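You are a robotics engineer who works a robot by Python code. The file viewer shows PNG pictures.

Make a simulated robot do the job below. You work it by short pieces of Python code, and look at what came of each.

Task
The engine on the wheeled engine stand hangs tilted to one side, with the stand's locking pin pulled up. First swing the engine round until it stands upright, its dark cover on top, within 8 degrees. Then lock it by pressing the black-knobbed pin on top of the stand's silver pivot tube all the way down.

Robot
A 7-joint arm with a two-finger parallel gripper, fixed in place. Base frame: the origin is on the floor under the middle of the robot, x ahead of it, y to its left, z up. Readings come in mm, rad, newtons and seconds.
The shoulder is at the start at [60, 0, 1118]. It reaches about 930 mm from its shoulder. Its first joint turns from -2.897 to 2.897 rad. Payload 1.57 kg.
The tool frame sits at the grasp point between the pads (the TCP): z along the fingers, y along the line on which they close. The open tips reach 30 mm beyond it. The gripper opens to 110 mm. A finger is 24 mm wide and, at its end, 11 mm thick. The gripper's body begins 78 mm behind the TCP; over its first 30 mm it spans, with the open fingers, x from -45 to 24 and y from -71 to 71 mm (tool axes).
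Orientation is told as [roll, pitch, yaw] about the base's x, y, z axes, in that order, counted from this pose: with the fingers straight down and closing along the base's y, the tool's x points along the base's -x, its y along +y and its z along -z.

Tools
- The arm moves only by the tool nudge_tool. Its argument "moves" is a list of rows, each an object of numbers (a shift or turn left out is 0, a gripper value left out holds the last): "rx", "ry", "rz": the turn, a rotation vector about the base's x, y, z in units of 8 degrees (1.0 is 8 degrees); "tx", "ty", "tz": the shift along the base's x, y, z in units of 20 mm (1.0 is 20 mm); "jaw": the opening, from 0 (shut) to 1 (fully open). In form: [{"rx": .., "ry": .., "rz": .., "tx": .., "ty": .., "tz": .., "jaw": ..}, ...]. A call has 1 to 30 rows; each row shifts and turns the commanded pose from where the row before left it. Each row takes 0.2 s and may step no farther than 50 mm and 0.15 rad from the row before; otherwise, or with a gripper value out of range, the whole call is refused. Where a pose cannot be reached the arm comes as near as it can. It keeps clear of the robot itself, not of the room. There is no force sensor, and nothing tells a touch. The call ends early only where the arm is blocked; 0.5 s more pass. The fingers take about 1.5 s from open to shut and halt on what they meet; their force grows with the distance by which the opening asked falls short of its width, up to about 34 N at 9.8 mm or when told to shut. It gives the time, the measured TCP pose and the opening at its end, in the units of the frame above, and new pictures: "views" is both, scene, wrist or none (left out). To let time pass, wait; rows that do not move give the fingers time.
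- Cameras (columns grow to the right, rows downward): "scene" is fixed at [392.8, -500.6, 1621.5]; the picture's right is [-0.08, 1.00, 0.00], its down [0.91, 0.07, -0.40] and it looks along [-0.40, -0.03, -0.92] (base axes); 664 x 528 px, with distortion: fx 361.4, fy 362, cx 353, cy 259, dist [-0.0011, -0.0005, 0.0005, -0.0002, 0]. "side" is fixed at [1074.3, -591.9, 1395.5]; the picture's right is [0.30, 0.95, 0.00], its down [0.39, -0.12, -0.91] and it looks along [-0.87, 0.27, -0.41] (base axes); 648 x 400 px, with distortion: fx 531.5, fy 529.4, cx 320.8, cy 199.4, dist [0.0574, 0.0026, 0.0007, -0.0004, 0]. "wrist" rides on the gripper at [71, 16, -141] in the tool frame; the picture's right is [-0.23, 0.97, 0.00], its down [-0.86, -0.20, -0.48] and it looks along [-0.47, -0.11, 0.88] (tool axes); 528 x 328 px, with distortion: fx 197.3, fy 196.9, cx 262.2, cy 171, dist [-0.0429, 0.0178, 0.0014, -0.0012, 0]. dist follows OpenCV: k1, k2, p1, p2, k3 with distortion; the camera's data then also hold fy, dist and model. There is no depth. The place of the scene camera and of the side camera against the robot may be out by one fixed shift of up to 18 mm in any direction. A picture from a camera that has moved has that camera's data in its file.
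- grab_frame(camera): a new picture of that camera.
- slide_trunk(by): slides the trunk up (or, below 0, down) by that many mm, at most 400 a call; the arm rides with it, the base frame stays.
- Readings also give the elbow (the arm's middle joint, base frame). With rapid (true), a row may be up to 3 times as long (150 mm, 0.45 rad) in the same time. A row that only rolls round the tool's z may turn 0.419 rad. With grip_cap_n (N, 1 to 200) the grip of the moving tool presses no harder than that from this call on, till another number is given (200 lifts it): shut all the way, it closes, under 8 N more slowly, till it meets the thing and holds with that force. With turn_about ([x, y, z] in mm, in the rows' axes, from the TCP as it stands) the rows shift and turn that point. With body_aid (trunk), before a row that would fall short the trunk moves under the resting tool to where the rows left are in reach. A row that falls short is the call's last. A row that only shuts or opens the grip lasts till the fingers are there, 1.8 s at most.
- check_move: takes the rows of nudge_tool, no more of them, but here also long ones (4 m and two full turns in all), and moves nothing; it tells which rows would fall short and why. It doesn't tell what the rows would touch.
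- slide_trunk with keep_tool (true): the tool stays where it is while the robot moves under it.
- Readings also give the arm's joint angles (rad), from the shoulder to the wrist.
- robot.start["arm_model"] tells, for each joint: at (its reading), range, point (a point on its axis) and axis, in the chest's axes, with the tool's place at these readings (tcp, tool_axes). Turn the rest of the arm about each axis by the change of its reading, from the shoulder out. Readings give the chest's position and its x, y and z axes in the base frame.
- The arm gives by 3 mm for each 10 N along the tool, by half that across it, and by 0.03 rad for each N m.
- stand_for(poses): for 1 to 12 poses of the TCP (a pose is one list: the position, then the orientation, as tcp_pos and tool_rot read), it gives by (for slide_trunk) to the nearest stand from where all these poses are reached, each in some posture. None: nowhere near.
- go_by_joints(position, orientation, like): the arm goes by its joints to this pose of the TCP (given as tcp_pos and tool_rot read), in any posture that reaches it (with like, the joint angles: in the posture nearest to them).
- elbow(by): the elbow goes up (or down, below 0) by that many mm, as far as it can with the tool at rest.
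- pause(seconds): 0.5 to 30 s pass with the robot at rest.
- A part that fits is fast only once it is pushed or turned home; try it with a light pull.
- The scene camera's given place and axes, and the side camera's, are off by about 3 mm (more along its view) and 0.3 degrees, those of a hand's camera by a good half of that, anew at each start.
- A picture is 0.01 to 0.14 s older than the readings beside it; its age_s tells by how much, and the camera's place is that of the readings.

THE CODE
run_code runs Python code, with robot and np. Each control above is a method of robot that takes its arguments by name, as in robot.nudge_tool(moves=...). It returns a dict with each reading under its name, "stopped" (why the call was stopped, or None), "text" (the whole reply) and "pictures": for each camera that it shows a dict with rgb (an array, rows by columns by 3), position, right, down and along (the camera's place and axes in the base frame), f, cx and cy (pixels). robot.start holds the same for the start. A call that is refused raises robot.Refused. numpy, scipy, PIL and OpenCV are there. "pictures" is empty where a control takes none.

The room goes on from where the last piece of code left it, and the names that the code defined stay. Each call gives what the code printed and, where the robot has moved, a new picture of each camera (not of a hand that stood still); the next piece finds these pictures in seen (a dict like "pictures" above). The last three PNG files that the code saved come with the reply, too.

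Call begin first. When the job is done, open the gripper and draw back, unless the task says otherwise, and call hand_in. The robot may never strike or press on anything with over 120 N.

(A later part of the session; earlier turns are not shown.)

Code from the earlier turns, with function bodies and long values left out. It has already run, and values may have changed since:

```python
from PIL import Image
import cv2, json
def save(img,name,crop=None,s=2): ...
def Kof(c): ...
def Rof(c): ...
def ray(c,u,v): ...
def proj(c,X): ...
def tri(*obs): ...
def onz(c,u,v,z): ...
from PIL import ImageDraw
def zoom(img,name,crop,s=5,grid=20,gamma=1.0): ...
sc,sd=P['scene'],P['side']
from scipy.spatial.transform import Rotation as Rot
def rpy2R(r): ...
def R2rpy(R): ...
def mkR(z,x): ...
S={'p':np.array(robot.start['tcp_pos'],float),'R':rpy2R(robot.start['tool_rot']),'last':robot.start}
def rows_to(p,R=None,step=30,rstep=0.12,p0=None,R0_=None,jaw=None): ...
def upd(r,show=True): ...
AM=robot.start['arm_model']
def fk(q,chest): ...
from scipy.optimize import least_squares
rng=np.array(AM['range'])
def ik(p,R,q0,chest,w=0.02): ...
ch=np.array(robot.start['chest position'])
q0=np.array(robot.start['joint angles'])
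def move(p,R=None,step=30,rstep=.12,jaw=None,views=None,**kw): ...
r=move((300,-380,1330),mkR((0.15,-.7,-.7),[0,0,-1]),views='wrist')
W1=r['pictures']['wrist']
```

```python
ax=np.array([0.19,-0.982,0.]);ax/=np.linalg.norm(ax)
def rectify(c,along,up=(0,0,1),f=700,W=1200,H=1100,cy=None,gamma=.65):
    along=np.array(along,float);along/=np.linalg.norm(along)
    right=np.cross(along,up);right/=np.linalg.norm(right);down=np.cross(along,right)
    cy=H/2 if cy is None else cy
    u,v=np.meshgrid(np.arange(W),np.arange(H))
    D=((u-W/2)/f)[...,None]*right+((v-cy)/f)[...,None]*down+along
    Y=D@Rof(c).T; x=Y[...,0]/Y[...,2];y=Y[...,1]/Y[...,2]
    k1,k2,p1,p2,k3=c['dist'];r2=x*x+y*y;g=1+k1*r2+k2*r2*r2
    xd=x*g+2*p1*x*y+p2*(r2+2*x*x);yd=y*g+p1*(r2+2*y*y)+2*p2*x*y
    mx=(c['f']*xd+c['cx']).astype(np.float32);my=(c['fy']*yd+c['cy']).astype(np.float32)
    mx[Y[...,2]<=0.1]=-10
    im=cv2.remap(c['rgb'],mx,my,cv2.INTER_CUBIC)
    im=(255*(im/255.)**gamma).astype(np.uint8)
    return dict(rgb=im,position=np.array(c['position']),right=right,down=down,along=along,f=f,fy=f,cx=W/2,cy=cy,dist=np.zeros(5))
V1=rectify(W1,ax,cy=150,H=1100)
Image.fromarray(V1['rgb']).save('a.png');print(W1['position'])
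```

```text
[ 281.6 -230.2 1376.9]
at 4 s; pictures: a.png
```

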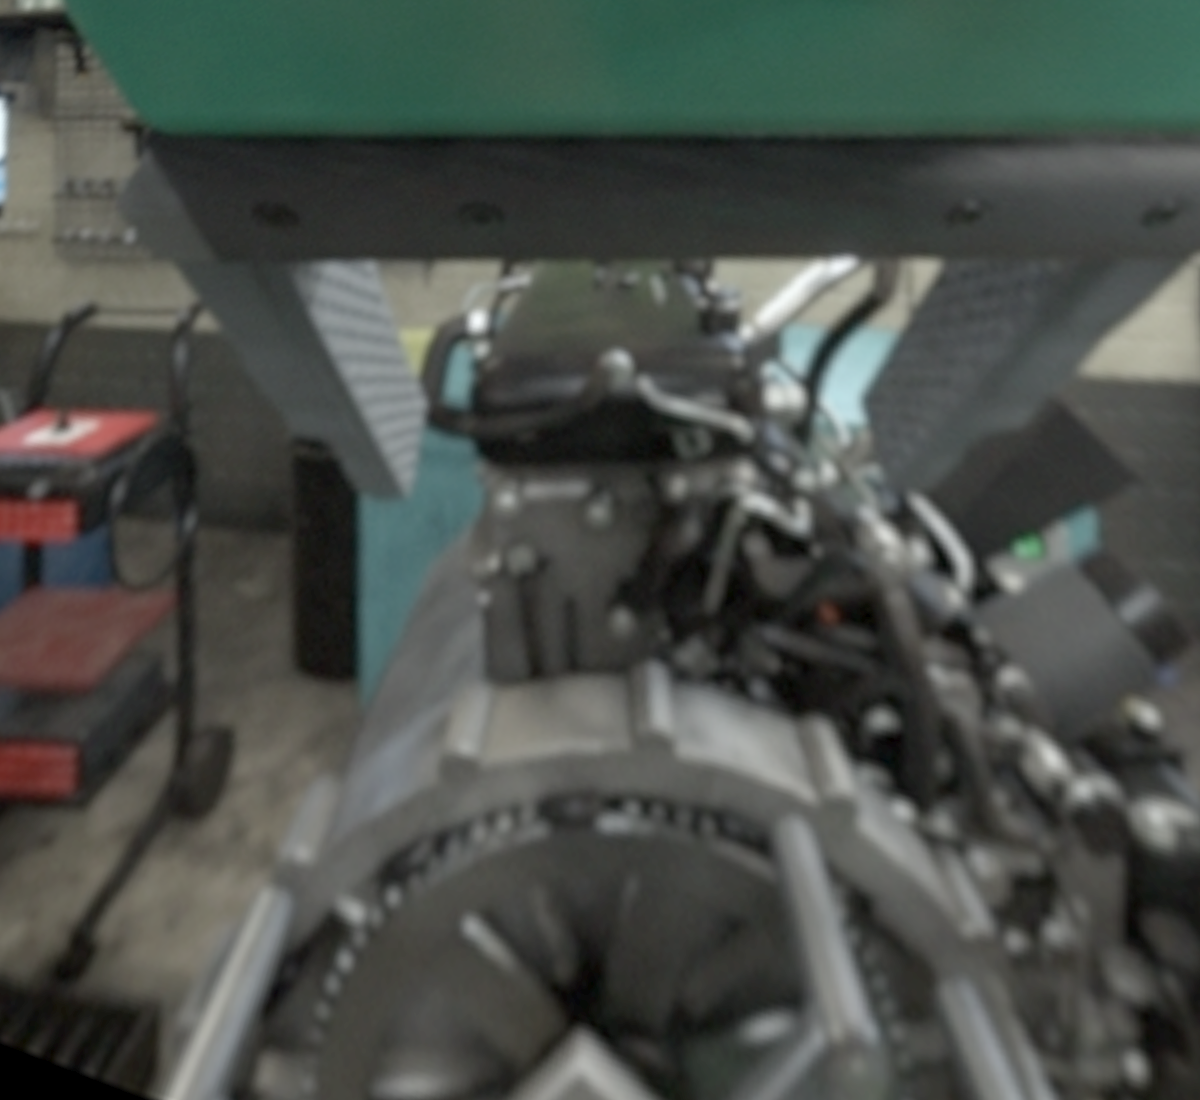

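```python
for p,z in [((300,-350,1150),(0.15,-.6,-.8)),((300,-340,1150),(0.15,-.7,-.7)),((300,-330,1200),(0.15,-.55,-.83))]:
    Rv=mkR(z,[0,0,-1])
    print(p,z,robot.check_move(moves=rows_to(p,Rv))['text'])
```

```text
(300, -350, 1150) (0.15, -0.6, -0.8) every row is in reach
(300, -340, 1150) (0.15, -0.7, -0.7) every row is in reach
(300, -330, 1200) (0.15, -0.55, -0.83) every row is in reach
at 4 s; pictures: scene, wrist, side
```

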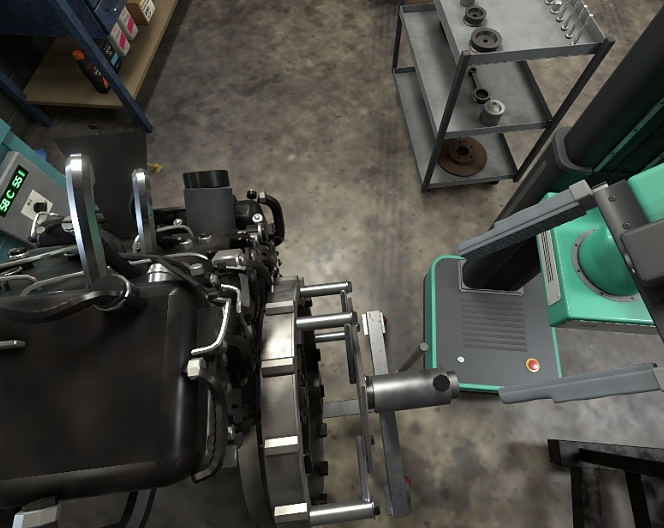

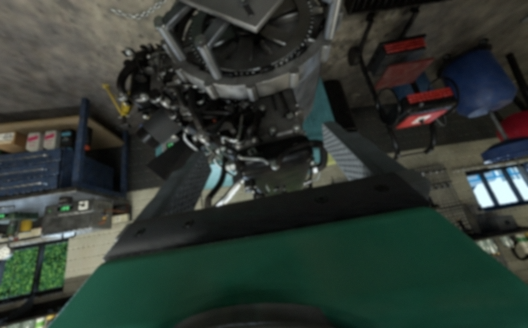

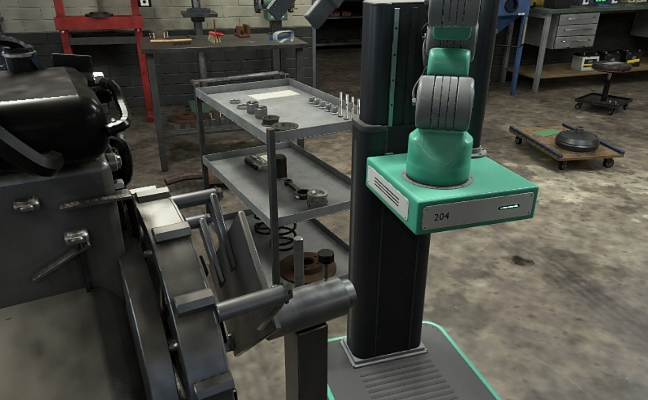

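```python
r=move((300,-350,1150),mkR((0.13,-.65,-.75),[0,0,-1]),views='wrist')
W2=r['pictures']['wrist']
V2=rectify(W2,ax,f=500,cy=300,H=1100)
Image.fromarray(V2['rgb']).save('a.png');print(W2['position'])
```

```text
t 4.5 tcp [298.0, -379.5, 1330.3] rot [0.001, -0.796, -1.363] open 109.9 q [0.543, -0.719, 1.429, 0.374, 1.37, 1.011, -0.696] elbow [82.5, -16.6, 1324.1] stopped stopped in row 1: the arm was blocked (arm near the robot's body); the commanded pose is now the measured one
[ 282.1 -230.1 1378.1]
at 4 s; pictures: scene, wrist, side, a.png
```

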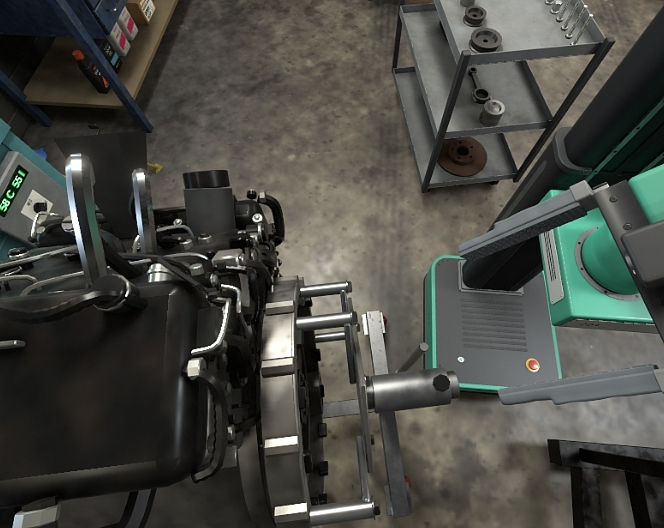

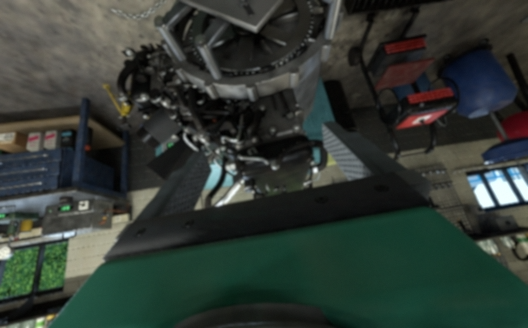

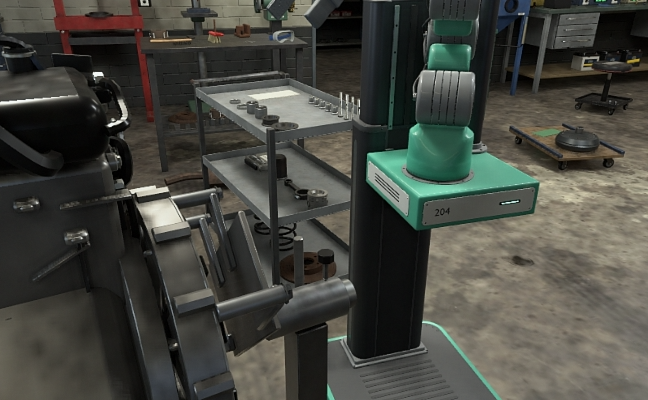

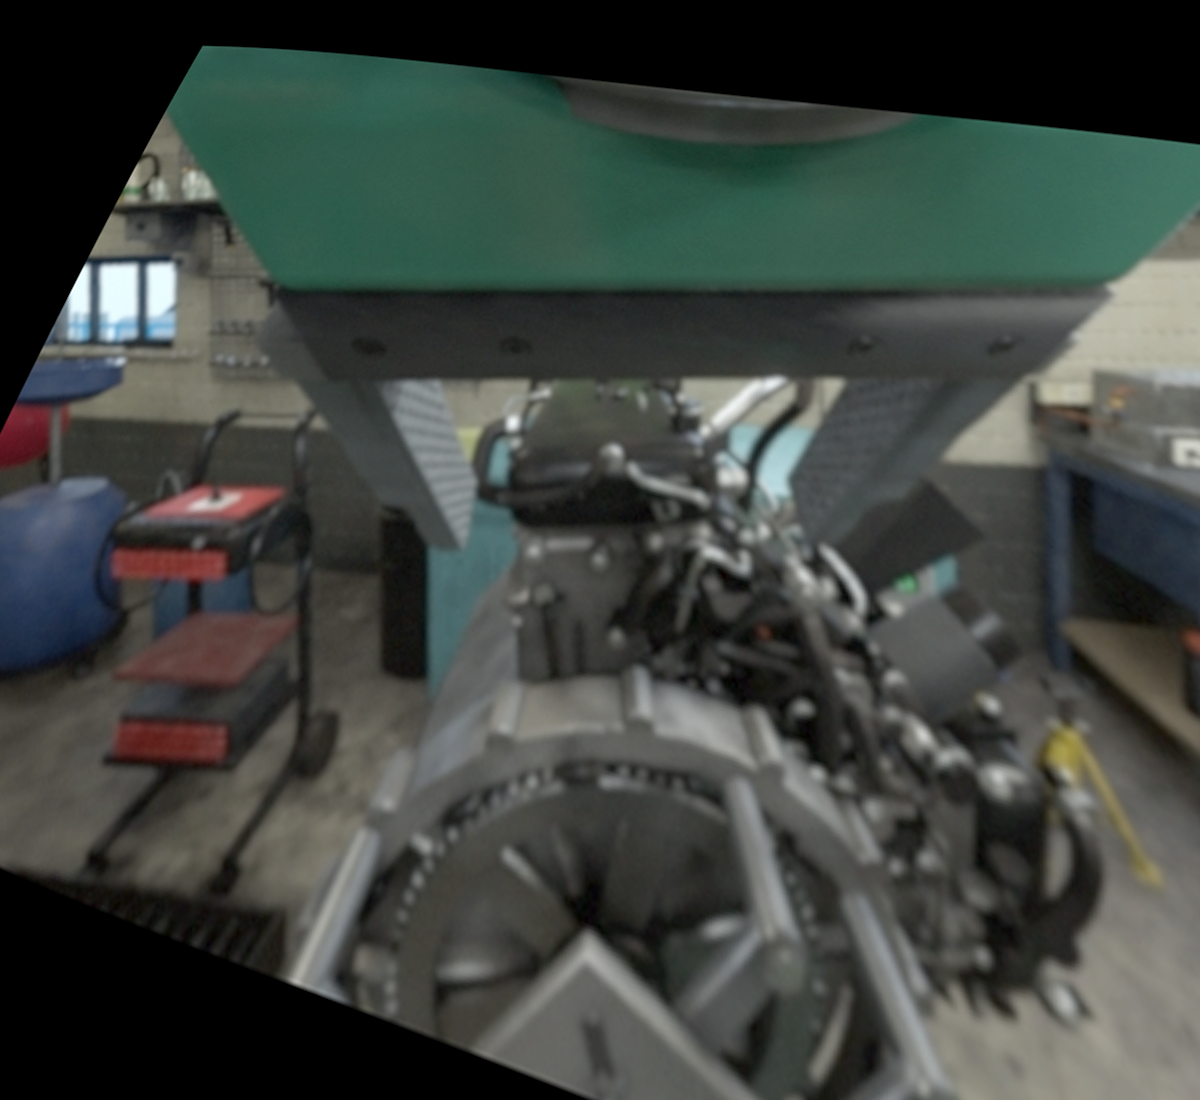

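```python
def chest(): return np.array(S['last']['chest position'])
def qn(): return np.array(S['last']['joint angles'])
print(S['last']['text'])
Rv=mkR((0.13,-.65,-.75),[0,0,-1])
qq,e1,e2=ik(np.array((300,-380,1250)),Rv,np.array([0.6,-.1,.2,1.5,.9,.9,-.1]),chest());print(qq,e1,e2);print(fk(qq,chest())[0])
r=upd(robot.go_by_joints(position=[300,-380,1250],orientation=[float(x) for x in R2rpy(Rv)],like=[float(x) for x in qq]))
```

```text
t: 4.5
tcp_pos: [298.0, -379.5, 1330.3]
tool_rot: [0.001, -0.796, -1.363]
opening: 109.9
joint angles: [0.543, -0.719, 1.429, 0.374, 1.37, 1.011, -0.696]
elbow: [82.5, -16.6, 1324.1]
joints allow a turn about the tool's z of: [3.665, -2.793]
trunk travel left (down, up): [-517.0, 73.0]
chest position: [0.4, -0.9, 1111.4]
chest axes: [[1.0, 0.0, 0.0003], [0.0, 1.0, -0.0001], [-0.0003, 0.0001, 1.0]]
stopped in row 1: the arm was blocked (arm near the robot's body); the commanded pose is now the measured one
[ 0.66 -0.42  0.25  1.8   0.68  0.81  0.05] 0.011709451697214823 0.00012532470700097286
[[  60.4    -0.9   947.4 ]
 [  60.4    -0.9  1111.5 ]
 [   9.37   38.42 1254.02]
 [  17.14   32.48 1414.41]
 [ 250.58 -147.2  1435.41]
 [ 268.45 -222.24 1432.12]
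 [ 277.56 -267.68 1379.66]
 [ 300.01 -380.   1250.01]]
t 5.7 tcp [300.3, -386.6, 1334.6] rot [-0.021, -0.796, -1.355] open 109.9 q [0.555, -0.742, 1.443, 0.428, 1.314, 0.997, -0.637] elbow [80.9, -14.2, 1337.7] stopped the arm was blocked (arm near the robot's body); the commanded pose is now the measured one
at 6 s; pictures: scene, wrist, side
```

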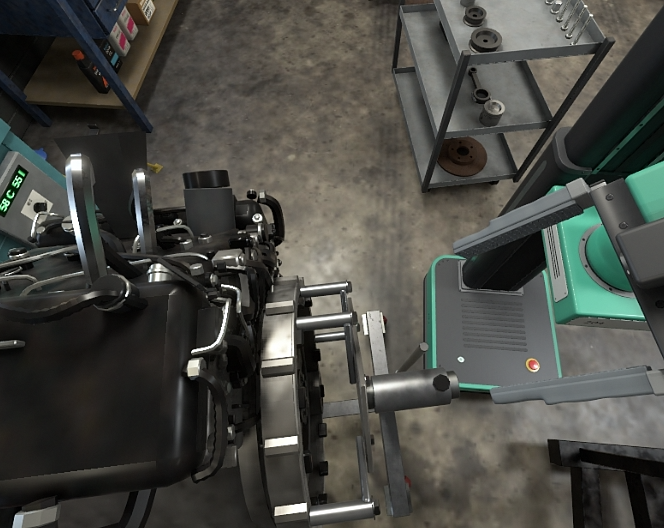

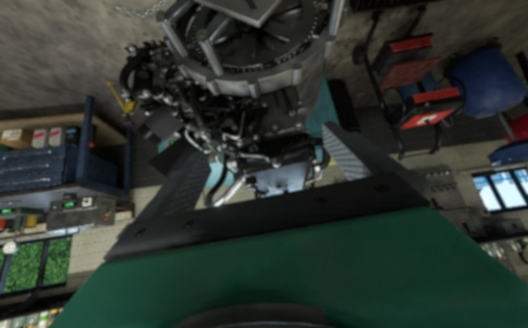

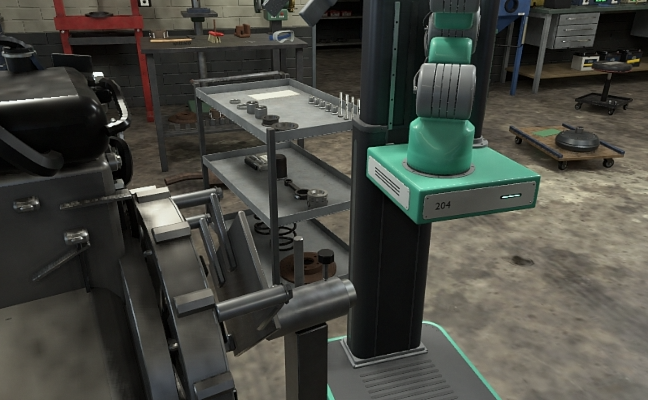

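```python
print(fk(qn(),chest())[0])
r=upd(robot.elbow(by=80)); print(r['text']); print(fk(qn(),chest())[0])
```

```text
[[  59.9    -0.7   961.3 ]
 [  59.9    -0.7  1125.4 ]
 [ -29.93   55.03 1240.67]
 [  79.87  -13.01 1336.25]
 [ 291.51 -144.22 1495.03]
 [ 267.17 -217.01 1503.39]
 [ 276.6  -266.09 1454.38]
 [ 299.83 -387.36 1333.21]]
t 6.2 tcp [300.3, -386.6, 1334.6] rot [-0.019, -0.795, -1.357] open 109.9 q [0.555, -0.744, 1.445, 0.428, 1.314, 0.997, -0.637] elbow [80.9, -14.2, 1337.7] stopped None
t: 6.2
tcp_pos: [300.3, -386.6, 1334.6]
tool_rot: [-0.019, -0.795, -1.357]
opening: 109.9
joint angles: [0.555, -0.744, 1.445, 0.428, 1.314, 0.997, -0.637]
elbow: [80.9, -14.2, 1337.7]
out of reach, approached as far as the arm can: row 1
trunk travel left (down, up): [-532.0, 58.0]
chest position: [-0.1, -0.7, 1125.5]
chest axes: [[1.0, 0.0, 0.0], [0.0, 1.0, 0.0], [0.0, 0.0, 1.0]]
[[  59.9    -0.7   961.5 ]
 [  59.9    -0.7  1125.6 ]
 [ -30.13   55.16 1240.66]
 [  79.67  -12.89 1336.23]
 [ 291.32 -144.1  1495.02]
 [ 266.97 -216.88 1503.37]
 [ 276.4  -265.97 1454.36]
 [ 299.64 -387.24 1333.19]]
at 6 s; pictures: scene, wrist, side
```

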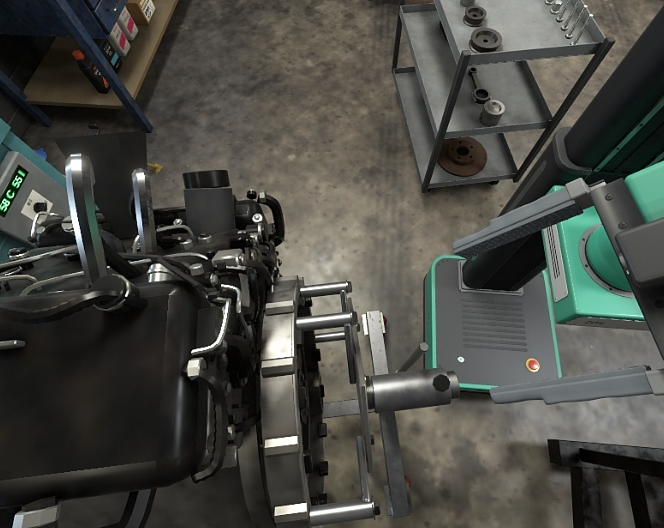

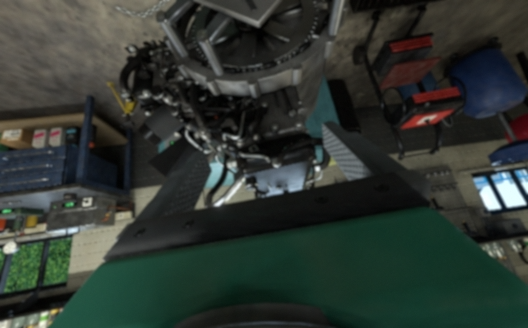

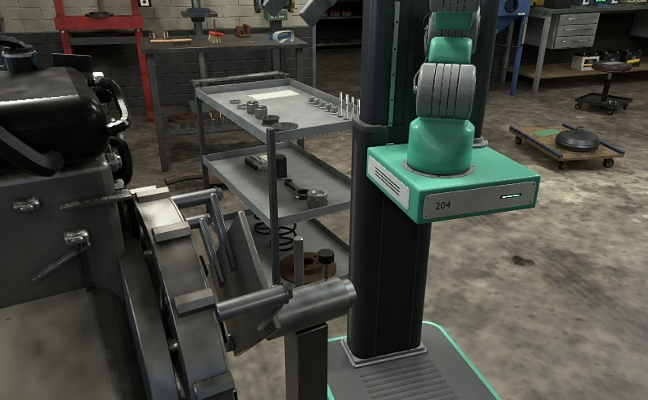

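```python
Rv=mkR((0.15,-.45,-.88),[0,0,-1])
print(robot.check_move(moves=rows_to((370,-430,1300),Rv))['text'])
r=move((370,-430,1300),Rv,step=20,rstep=.07)
print(fk(qn(),chest())[0])
```

```text
every row is in reach
t 7.6 tcp [369.7, -429.1, 1299.1] rot [-0.001, -0.492, -1.248] open 109.9 q [0.696, -0.091, 0.857, 0.483, 1.18, 1.299, -0.667] elbow [155.7, -78.3, 1379.4] stopped None
[[  59.1     0.4   970.2 ]
 [  59.1     0.4  1134.3 ]
 [  48.19    9.56 1290.05]
 [ 151.89  -77.05 1377.04]
 [ 356.21 -247.74 1504.88]
 [ 331.79 -320.39 1514.15]
 [ 342.24 -351.75 1452.45]
 [ 368.   -429.23 1299.93]]
at 8 s; pictures: scene, wrist, side
```

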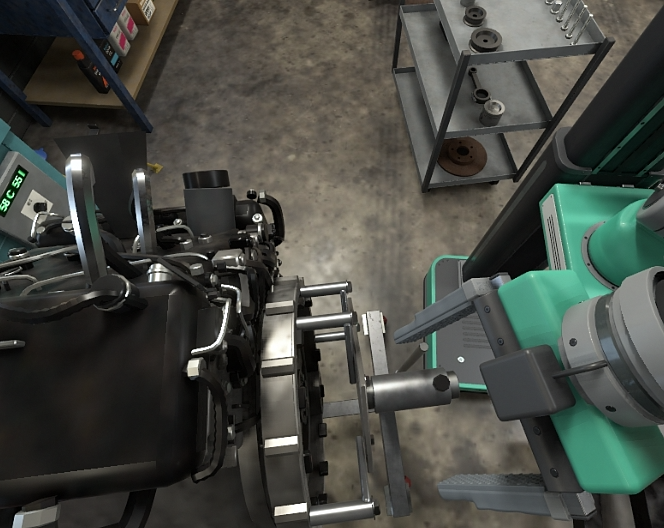

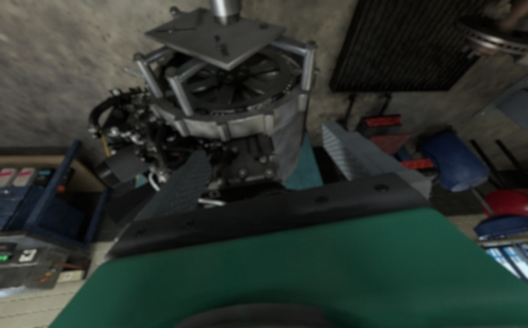

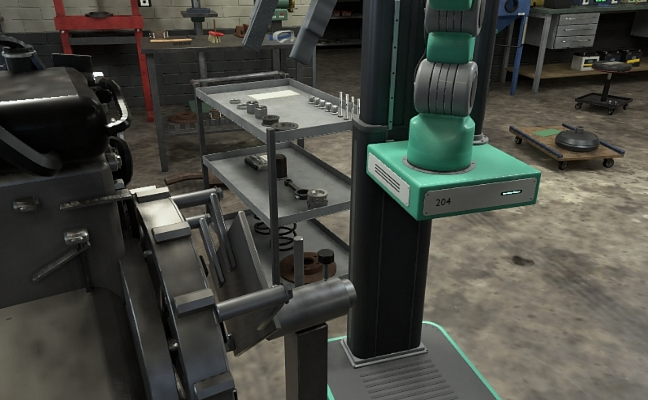

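```python
W3=seen['wrist']
r=upd(robot.elbow(by=60)); print(fk(qn(),chest())[0])
r=upd(robot.slide_trunk(by=-130)); print(r['text'])
W4=robot.grab_frame(camera='wrist')['pictures']['wrist']
V4=rectify(W4,ax,f=450,cy=150,H=1200)
Image.fromarray(V4['rgb']).save('a.png');print(W4['position'])
```

```text
t 8.8 tcp [369.9, -430.1, 1298.6] rot [-0.002, -0.493, -1.247] open 109.9 q [0.71, -0.178, 0.895, 0.585, 0.995, 1.276, -0.49] elbow [139.9, -69.0, 1388.4] stopped None
[[  60.8    -0.4   978.  ]
 [  60.8    -0.4  1142.1 ]
 [  39.79   17.69 1296.03]
 [ 138.92  -67.47 1389.53]
 [ 345.68 -245.17 1503.08]
 [ 334.14 -320.69 1514.22]
 [ 344.62 -352.18 1452.59]
 [ 370.46 -429.98 1300.24]]
t 10.7 tcp [369.9, -430.8, 1169.1] rot [-0.001, -0.494, -1.247] open 109.9 q [0.71, -0.194, 0.948, 0.543, 1.004, 1.278, -0.501] elbow [139.1, -67.7, 1258.7] stopped None
t: 10.7
tcp_pos: [369.9, -430.8, 1169.1]
tool_rot: [-0.001, -0.494, -1.247]
opening: 109.9
joint angles: [0.71, -0.194, 0.948, 0.543, 1.004, 1.278, -0.501]
elbow: [139.1, -67.7, 1258.7]
trunk travel left (down, up): [-418.0, 172.0]
chest position: [-2.1, 0.6, 1015.3]
chest axes: [[1.0, 0.0, -0.0001], [0.0, 1.0, 0.0001], [0.0001, -0.0001, 1.0]]
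[ 343.8 -302.7 1259.9]
at 11 s; pictures: scene, wrist, side, a.png
```

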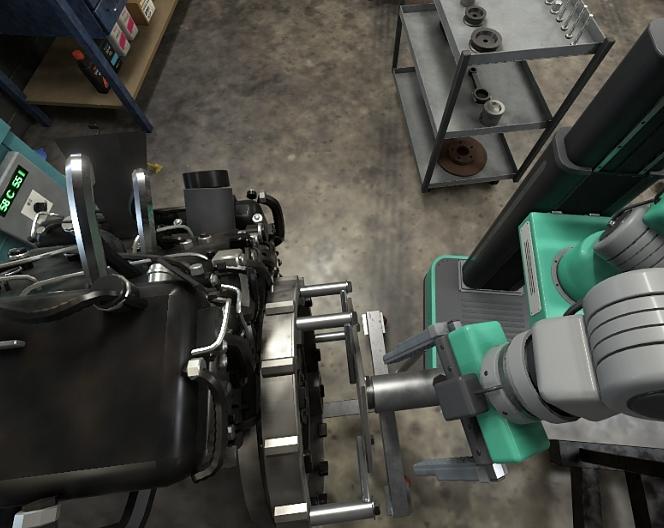

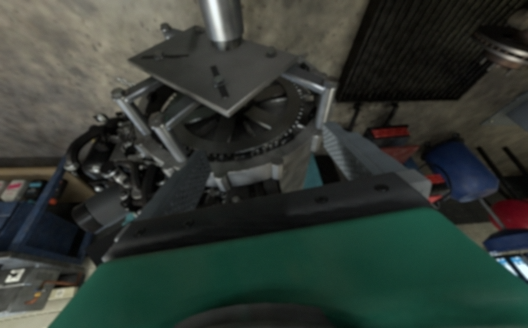

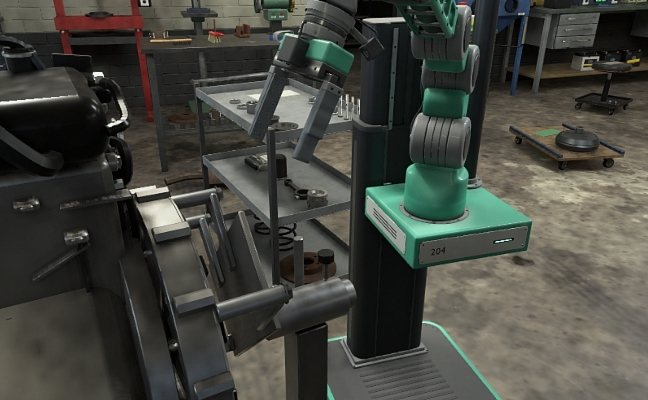

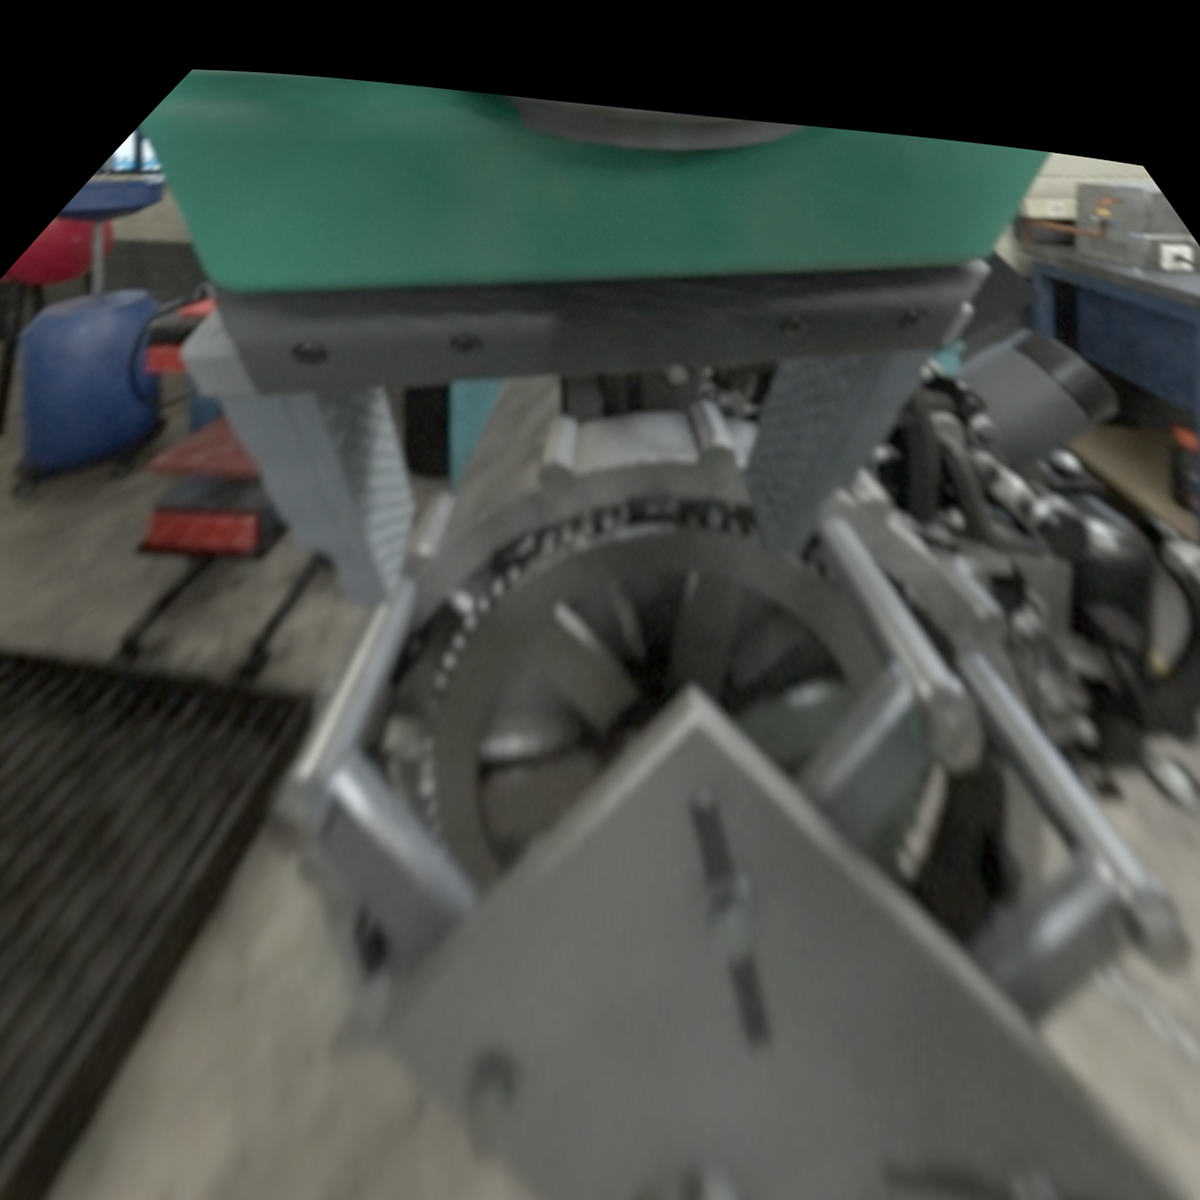

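```python
def mark(img,c,pts,col=(255,0,0)):
    return [(u,v) for u,v in proj(c,pts)]
def zoomm(c,name,crop,s=6,pts=None,gamma=.7,grid=10):
    zoom(c['rgb'],name,crop,s=s,grid=grid,gamma=gamma)
    if pts is not None:
        im=Image.open(name);d=ImageDraw.Draw(im)
        for u,v in proj(c,pts):
            X=(u-crop[0]+.5)*s;Y=(v-crop[1]+.5)*s
            d.line([(X-4,Y),(X+4,Y)],fill=(255,0,0));d.line([(X,Y-4),(X,Y+4)],fill=(255,0,0))
        im.save(name)
def toolpts(L): return np.array([S['p']+S['R']@np.array(l,float) for l in L])
L=[(x,y,30) for x in(-12,12) for y in (-66,-55,55,66)]+[(x,y,-78) for x in(-24,24) for y in (-71,71)]
zoomm(seen['scene'],'a.png',(370,310,530,500),s=6,pts=toolpts(L))
zoomm(seen['side'],'b.png',(235,40,365,175),s=8,pts=toolpts(L))
zoomm(seen['wrist'],'c.png',(100,0,440,240),s=4,pts=np.vstack([toolpts(L[:8]),[[242.1,-509.2,1037.3],[160.6,-525.3,955.3],[512.1,-457,1000.3],[349,-491.3,1048.4],[473.4,-466.2,920.6]]]),grid=20)
```

```text
at 11 s; pictures: a.png, b.png, c.png
```

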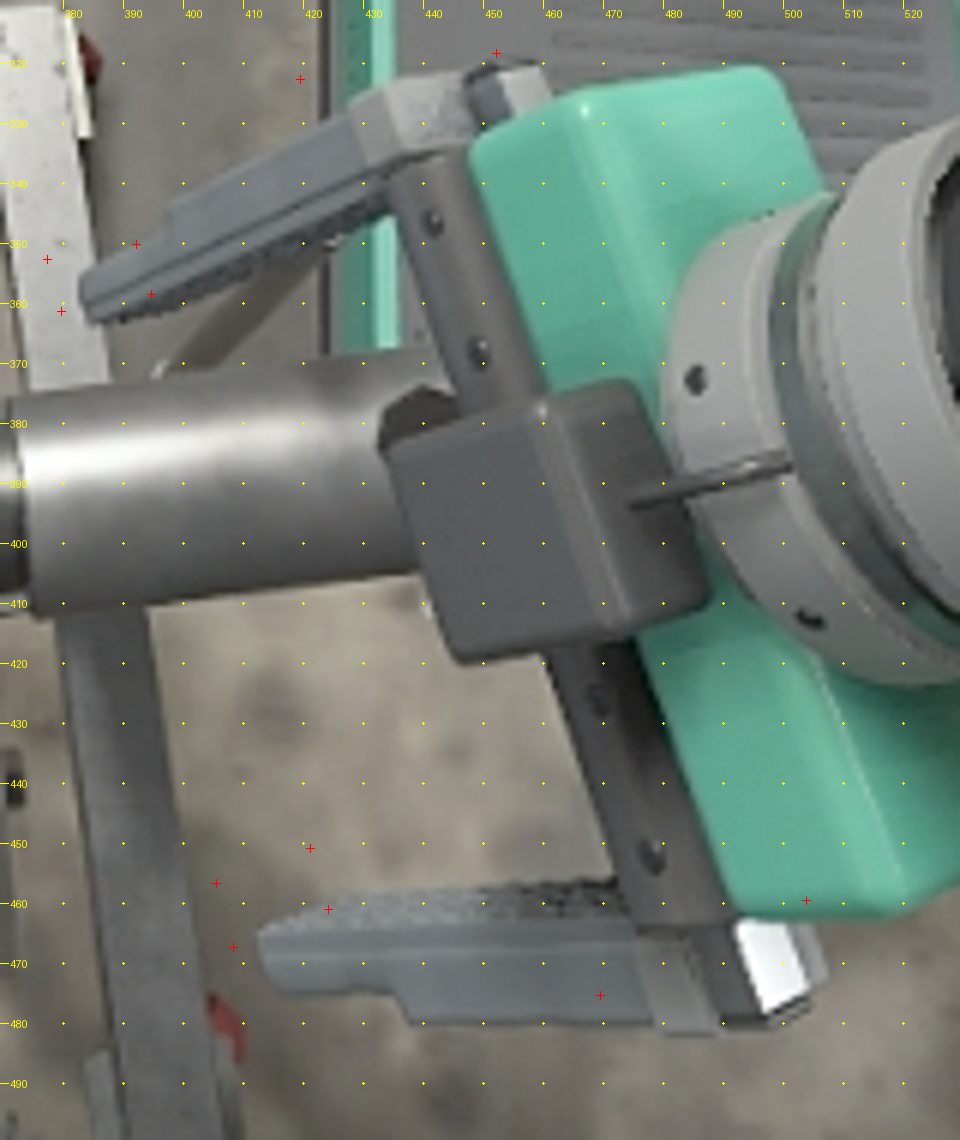

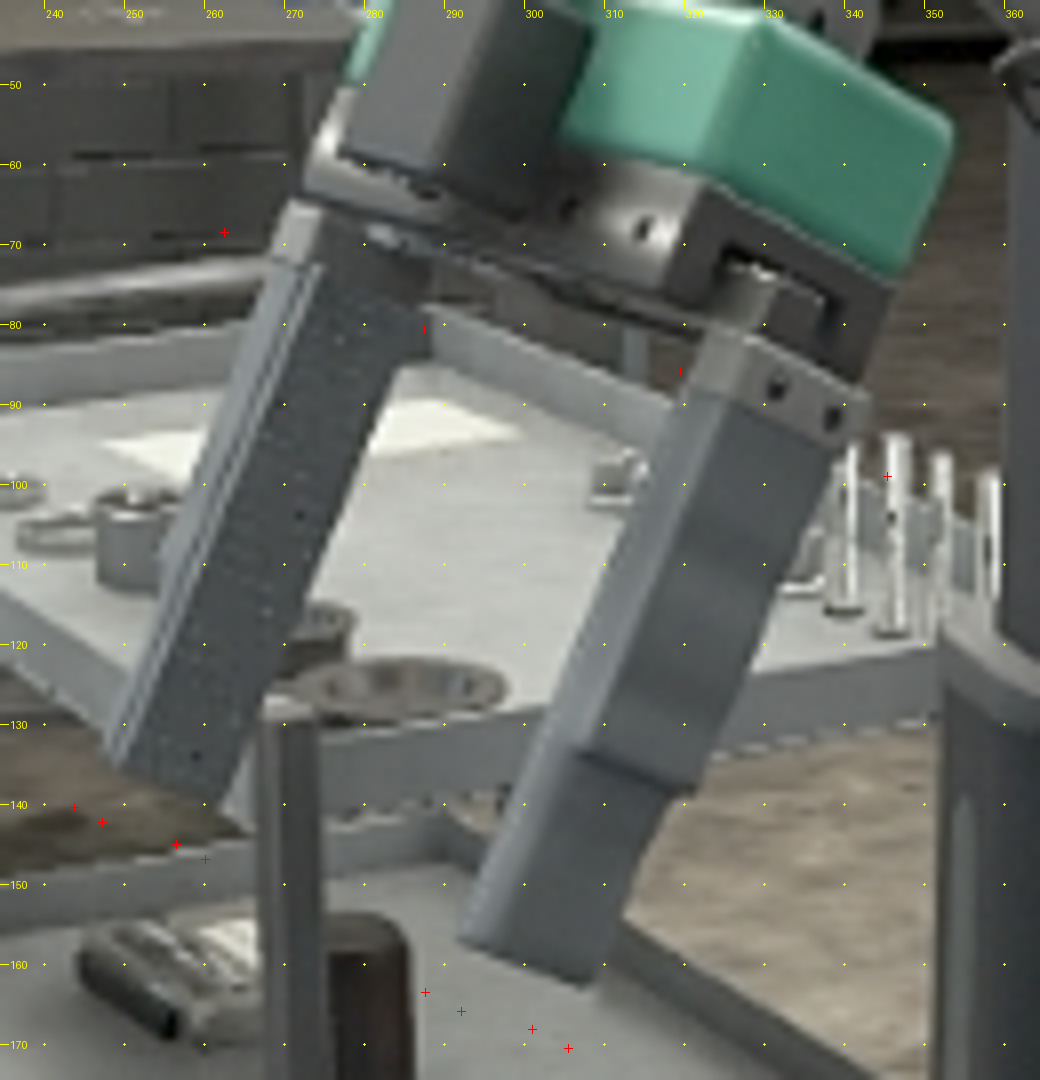

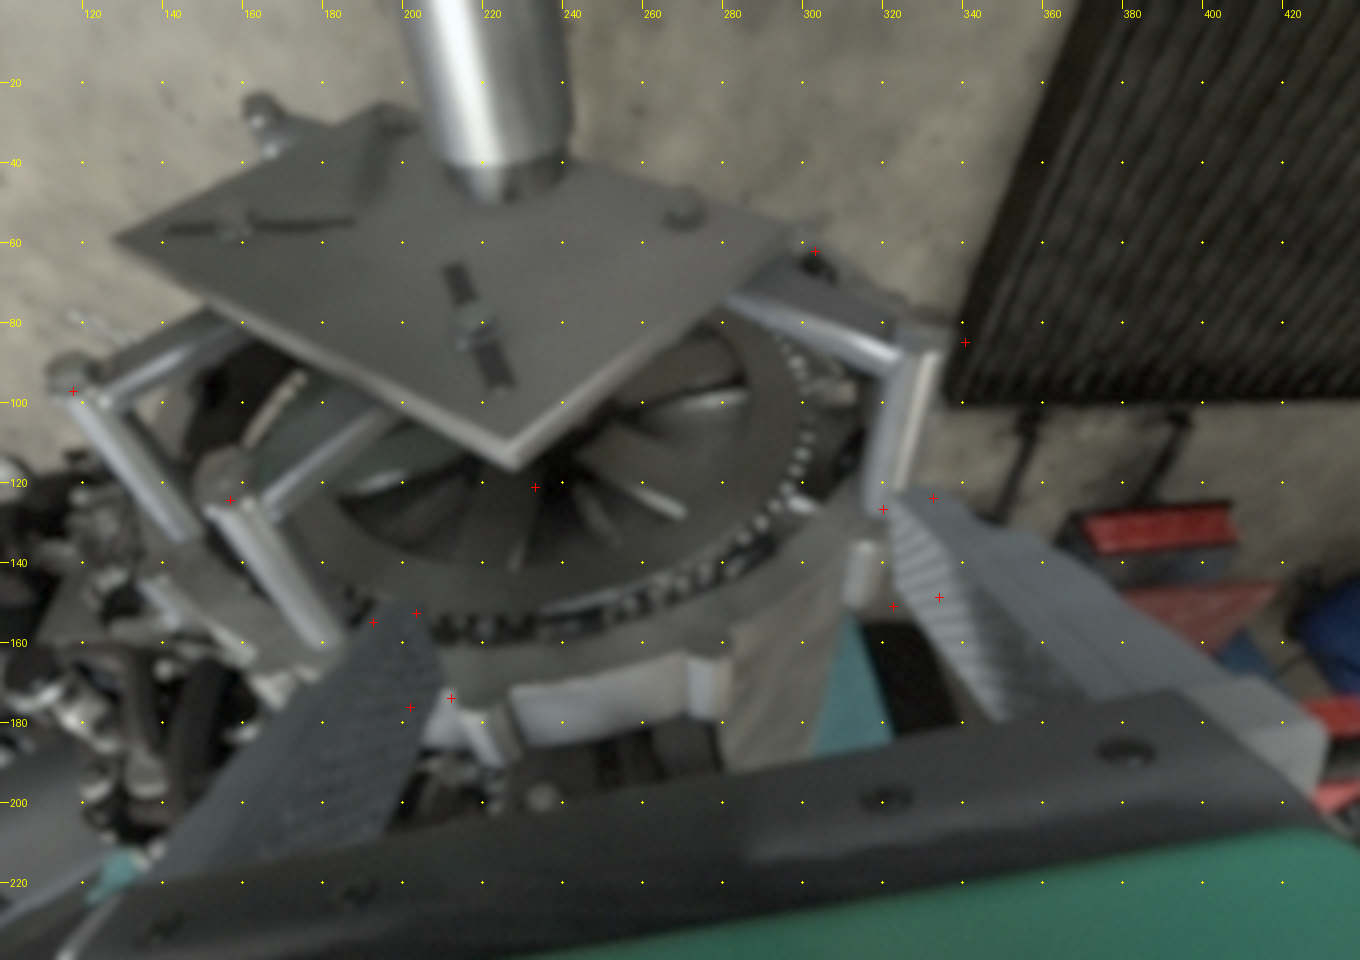

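```python
A1=tri((sc,384,359),(sd,248.7,135));A2=tri((sc,413.5,469.5),(sd,294,158))
T=toolpts([(-12,-60,30),(-12,60,30)]);print(A1,A2,T)
print(T[0]-A1[0],T[1]-A2[0], T[0]-A2[0])
for nm,X in dict(plate_top=(349,-491.3,1048.4)).items(): pass
zoomm(W3,'a.png',(110,0,350,160),s=6)
zoomm(W4,'b.png',(100,0,350,180),s=6)
```

```text
(array([ 323.72, -467.99, 1158.85]), [0.8, 0.8]) (array([ 440.69, -429.99, 1159.27]), [0.7, 0.7]) [[ 320.87 -473.37 1148.43]
 [ 434.65 -435.25 1148.32]]
[ -2.85  -5.38 -10.42] [ -6.04  -5.26 -10.95] [-119.82  -43.38  -10.84]
at 11 s; pictures: a.png, b.png
```

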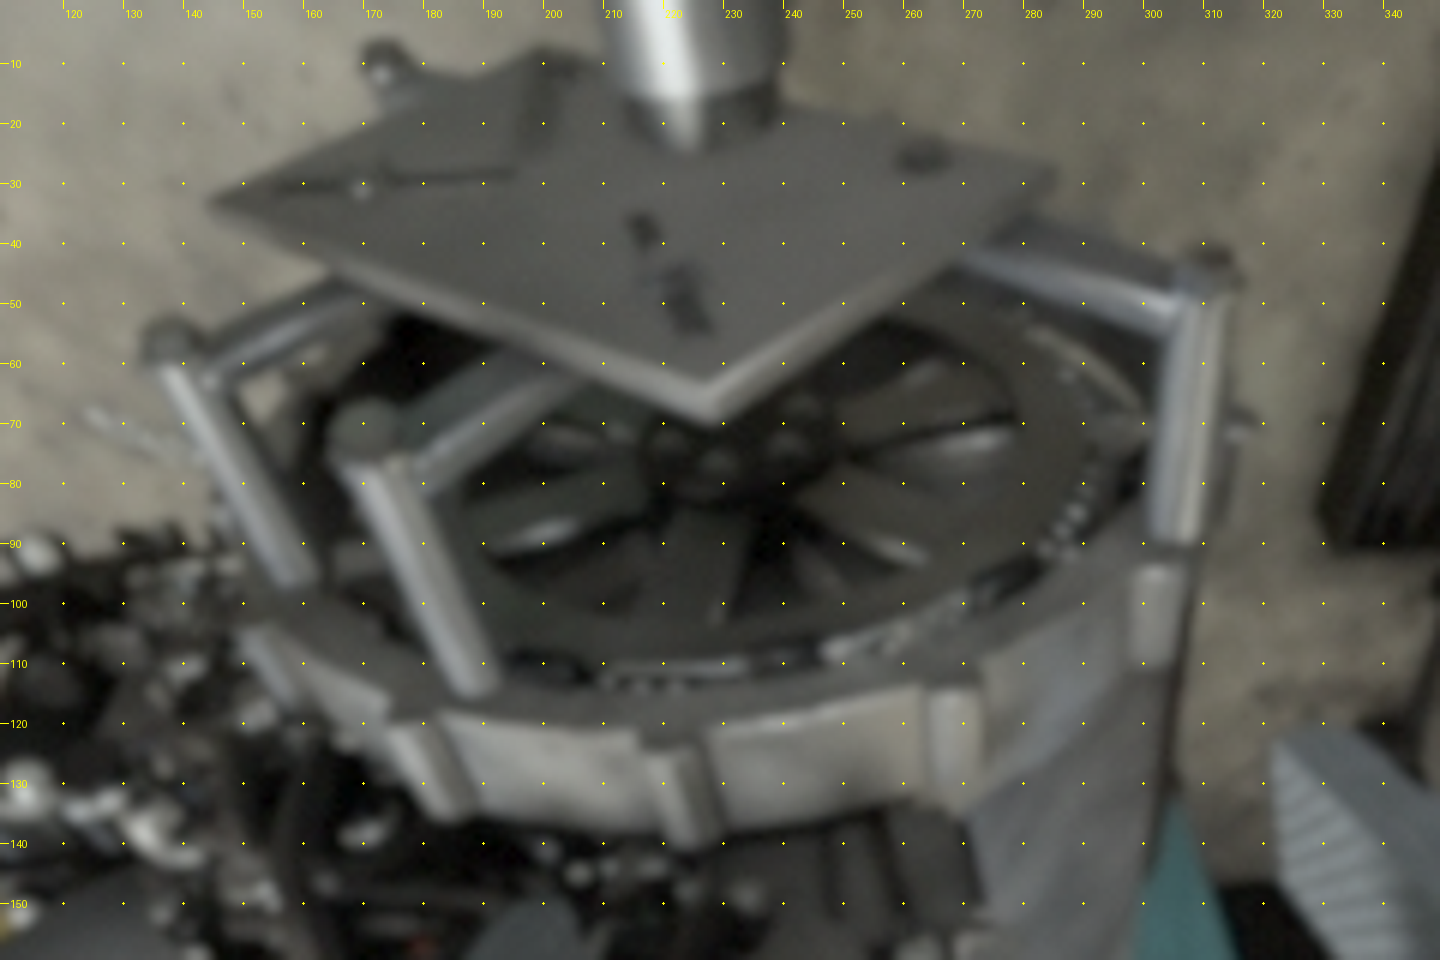

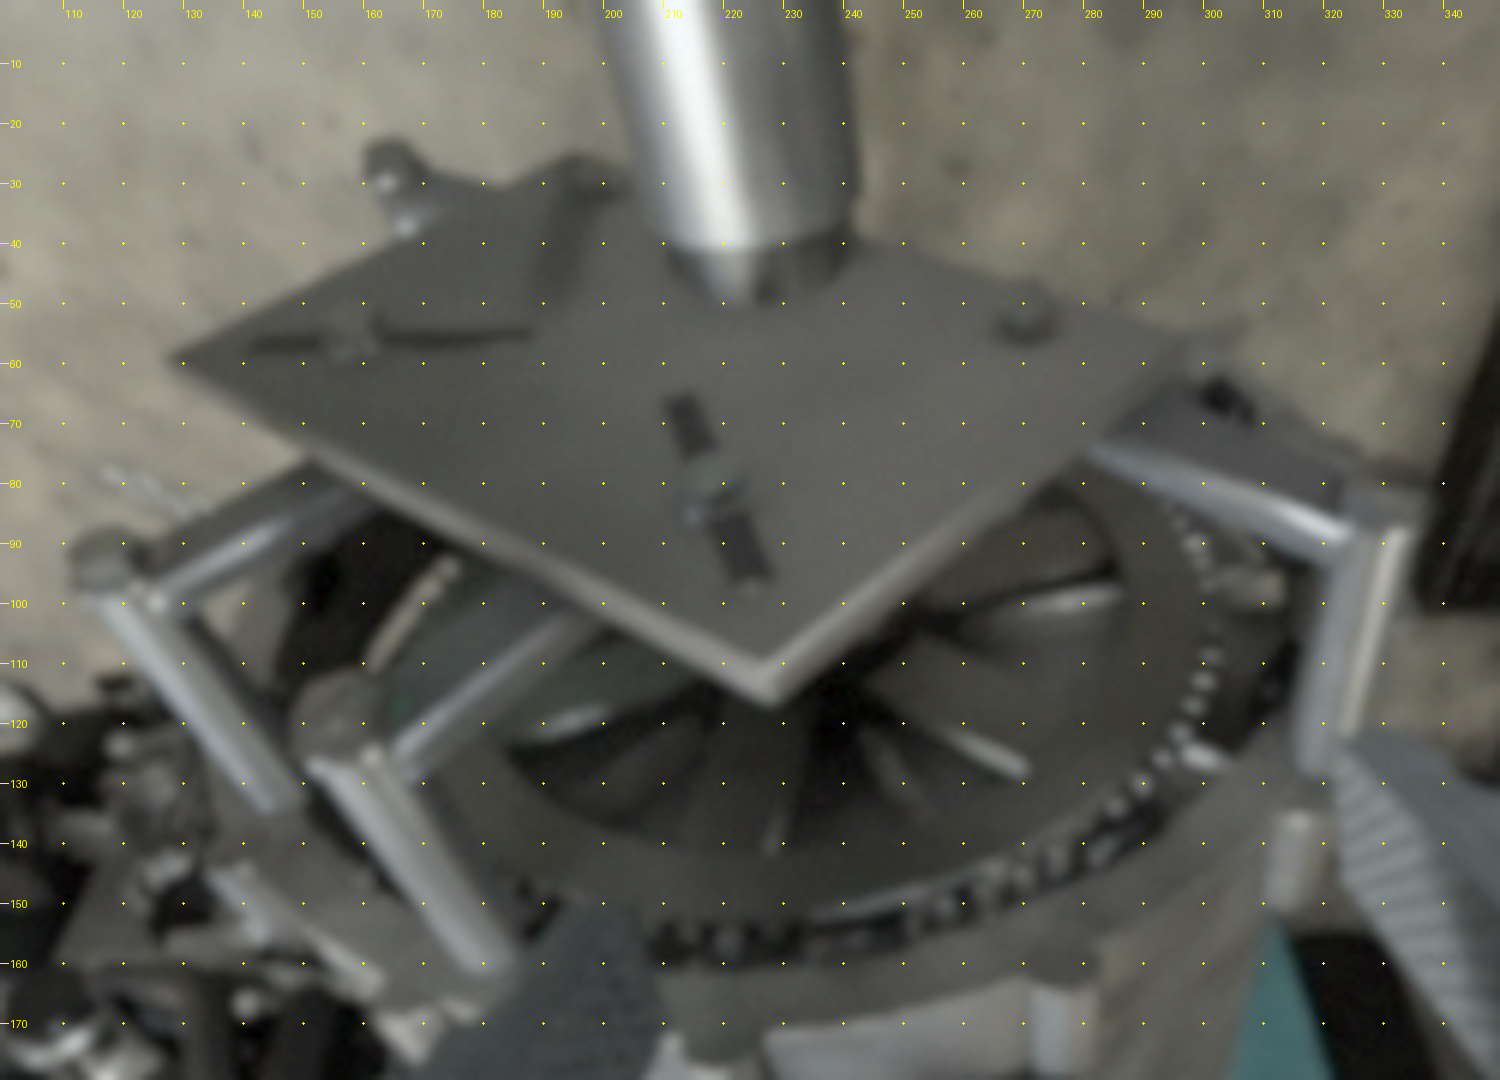

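```python
OFF=np.array([-4.5,-5.3,-10.6])
def cal(c): 
    c=dict(c);c['position']=np.array(c['position'])+OFF;return c
SC,SD=cal(sc),cal(sd)
hx=np.array([-ax[1],ax[0],0.])
def hsz(X): return np.array([X@hx,X@ax,X[2]])
def fromhsz(h,s,z): return h*hx+s*ax+np.array([0,0,z])
obs={
'A_end':[(SC,355,317),(SD,220,192.5),(W3,171,71),(W4,156,118.5)],
'B_end':[(SC,349.5,286),(SD,209,217),(W3,138,56),(W4,117,92.5)],
'C_end':[(SC,377,510),(SD,290.5,293.5),(W3,310.5,44),(W4,331,81)],
'D_end':[(SC,358,327),(W3,173.5,9),(W4,164,26)],
'A_base':[(SC,296,323),(W3,189,113),(W4,181,160)],
'ptop':[(SC,362.5,386),(SD,240,211.5),(W3,227,67.5),(W4,227,113.5)],
'pleft':[(SC,349,298),(W3,144,33.5),(W4,127,60)],
'pright':[(SC,370,471),(SD,278.5,327),(W3,285,28),(W4,297,57)],
'knob':[(SC,441,383),(SD,325.7,253)],
}
G={}
for k,o in obs.items():
    X,e=tri(*o);G[k]=X;print(k,X,hsz(X),e)
# tube: fit cylinder to silhouette edges
edges=[(SC,375,375.5),(SC,440,367.5),(SC,378,412),(SC,448,403.3),(SD,300,285.5),(SD,335,278.3),(SD,340,315.5),(SD,275,338),(W4,200,0),(W4,207,30),(W4,241,5),(W4,243,28)]
def f(p):
    h,z,r,yaw,pit=p
    c0=fromhsz(h,450,z);d=ax+yaw*hx+np.array([0,0,pit]);d/=np.linalg.norm(d);out=[]
    for c,u,v in edges:
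        o,e=ray(c,u,v);n=np.cross(e,d);n/=np.linalg.norm(n);out.append(abs((o-c0)@n)-r)
    return np.r_[out,yaw*100,pit*100]
s=least_squares(f,[248,835,36,0,0]);print(s.x,s.fun)
```

```text
A_end [ 237.15 -512.53 1023.06] [ 135.47  548.24 1023.06] [1.9, 3.7, 3.7, 1.6]
B_end [ 154.81 -528.63  940.66] [ 51.57 548.42 940.66] [2.3, 3.5, 3.7, 2.2]
C_end [ 504.37 -461.04  985.38] [407.61 548.46 985.38] [4.1, 1.8, 1.8, 2.1]
D_end [ 190.82 -509.69  702.87] [ 90.53 536.66 702.87] [11.3, 7.1, 4.4]
A_base [ 253.3  -609.82 1021.44] [ 132.84  646.83 1021.44] [1.1, 2.6, 2.3]
ptop [ 341.35 -494.28 1032.73] [ 241.24  550.13 1032.73] [3.0, 4.6, 2.1, 2.7]
pleft [ 138.76 -533.15  817.15] [ 34.96 549.8  817.15] [2.1, 2.2, 3.4]
pright [ 466.73 -468.02  904.21] [369.32 548.15 904.21] [3.9, 4.5, 3.8, 2.7]
knob [ 320.19 -353.6   927.46] [247.19 407.99 927.46] [0.9, 0.9]
[246.74 831.41  34.13  -0.     0.  ] [-0.2   0.8   1.06  0.54  2.71 -2.32 -0.68  0.97 -1.18  0.22 -0.11 -1.82
 -0.4   0.42]
at 11 s; pictures: none, as the robot has not moved
```

```python
H0,Z0,RS=247.,832.,222.
UP=np.array([0,0,1.])
def stud_pose(th,back=0,s=600,lean=15,phi=None,r=RS):
    t=np.radians(th);ph=np.radians(th if phi is None else phi);l=np.radians(lean)
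    p=fromhsz(H0+r*np.sin(t),s,Z0+r*np.cos(t))
    rad=np.sin(ph)*hx+np.cos(ph)*UP
    z=-rad*np.cos(l)+ax*np.sin(l)
    return p-back*z,mkR(z,-ax)
def path_rows(poses,step=30,rstep=.12):
    rows=[];p,R=S['p'],S['R']
    for q,Q in poses:
        rows+=rows_to(q,Q,step,rstep,p0=p,R0_=R);p,R=q,Q
    return rows
for cz in (950,1015,1080):
  q=qn()
  for th,ph in [(-30,-30),(-15,-17),(0,-5),(15.5,8)]:
    p,R=stud_pose(th,phi=ph,lean=18)
    q,e1,e2=ik(p,R,q,np.array([0,0,cz]));print(cz,th,p,q,round(e1,1),round(e2,3),fk(q,np.array([0,0,cz]))[0][3])
poses=[stud_pose(-30,back=130,lean=18),stud_pose(-30,lean=18)]+[stud_pose(t,phi=ph,lean=18) for t,ph in [(-15,-17),(0,-5),(15.5,8)]]
print(robot.check_move(moves=path_rows(poses,45,.14))['text'])
```

```text
950 -30 [ 247.5  -563.24 1024.26] [ 1.29  0.72  0.43  0.05  1.45  1.99 -1.2 ] 7.5 0.095 [ 133.23 -250.17 1098.28]
950 -15 [ 300.07 -553.07 1046.44] [ 1.11  0.64  0.47  0.05  1.45  1.76 -1.09] 0.1 0.001 [ 171.2  -223.34 1112.84]
950 0 [ 356.48 -542.16 1054.  ] [ 0.93  0.64  0.18  0.45  1.12  1.51 -0.67] 0.1 0.001 [ 198.78 -187.91 1154.28]
950 15.5 [ 414.73 -530.89 1045.93] [ 0.77  0.79 -0.23  0.85  1.08  1.27 -0.54] 11.9 0.116 [ 222.22 -158.14 1171.97]
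1015 -30 [ 247.5  -563.24 1024.26] [ 1.29  0.83  0.42  0.05  1.45  1.99 -1.24] 15.8 0.176 [ 136.34 -264.54 1135.61]
1015 -15 [ 300.07 -553.07 1046.44] [ 1.11  0.73  0.47  0.05  1.45  1.76 -1.11] 9.0 0.097 [ 177.07 -235.97 1153.44]
1015 0 [ 356.48 -542.16 1054.  ] [ 0.92  0.69  0.52  0.05  1.45  1.51 -0.98] 0.2 0.002 [ 216.45 -206.   1157.01]
1015 15.5 [ 414.73 -530.89 1045.93] [ 0.76  0.89 -0.21  0.82  1.12  1.25 -0.54] 2.9 0.028 [ 239.72 -171.98 1211.72]
1080 -30 [ 247.5  -563.24 1024.26] [ 1.57  0.16  0.78  0.94 -0.85  0.8   0.65] 0.0 0.001 [  60.68 -173.14 1296.25]
1080 -15 [ 300.07 -553.07 1046.44] [ 1.33  0.08  0.79  0.92 -0.47  0.96  0.54] 0.0 0.0 [  97.68 -150.27 1308.97]
1080 0 [ 356.48 -542.16 1054.  ] [1.06 0.16 0.72 0.85 0.04 1.09 0.3 ] 0.0 0.0 [ 142.94 -147.18 1306.05]
1080 15.5 [ 414.73 -530.89 1045.93] [ 0.79  0.59  0.3   0.8   0.76  1.15 -0.17] 0.1 0.001 [ 222.71 -164.25 1280.25]
would fall short: row 14 (row 14: the arm can't take that pose from this posture; short by 9.0 mm and 0.035 rad; another posture of the arm reaches the last pose; with body_aid the robot looks for a place from which the rows are in reach)
at 11 s; pictures: scene, wrist, side
```

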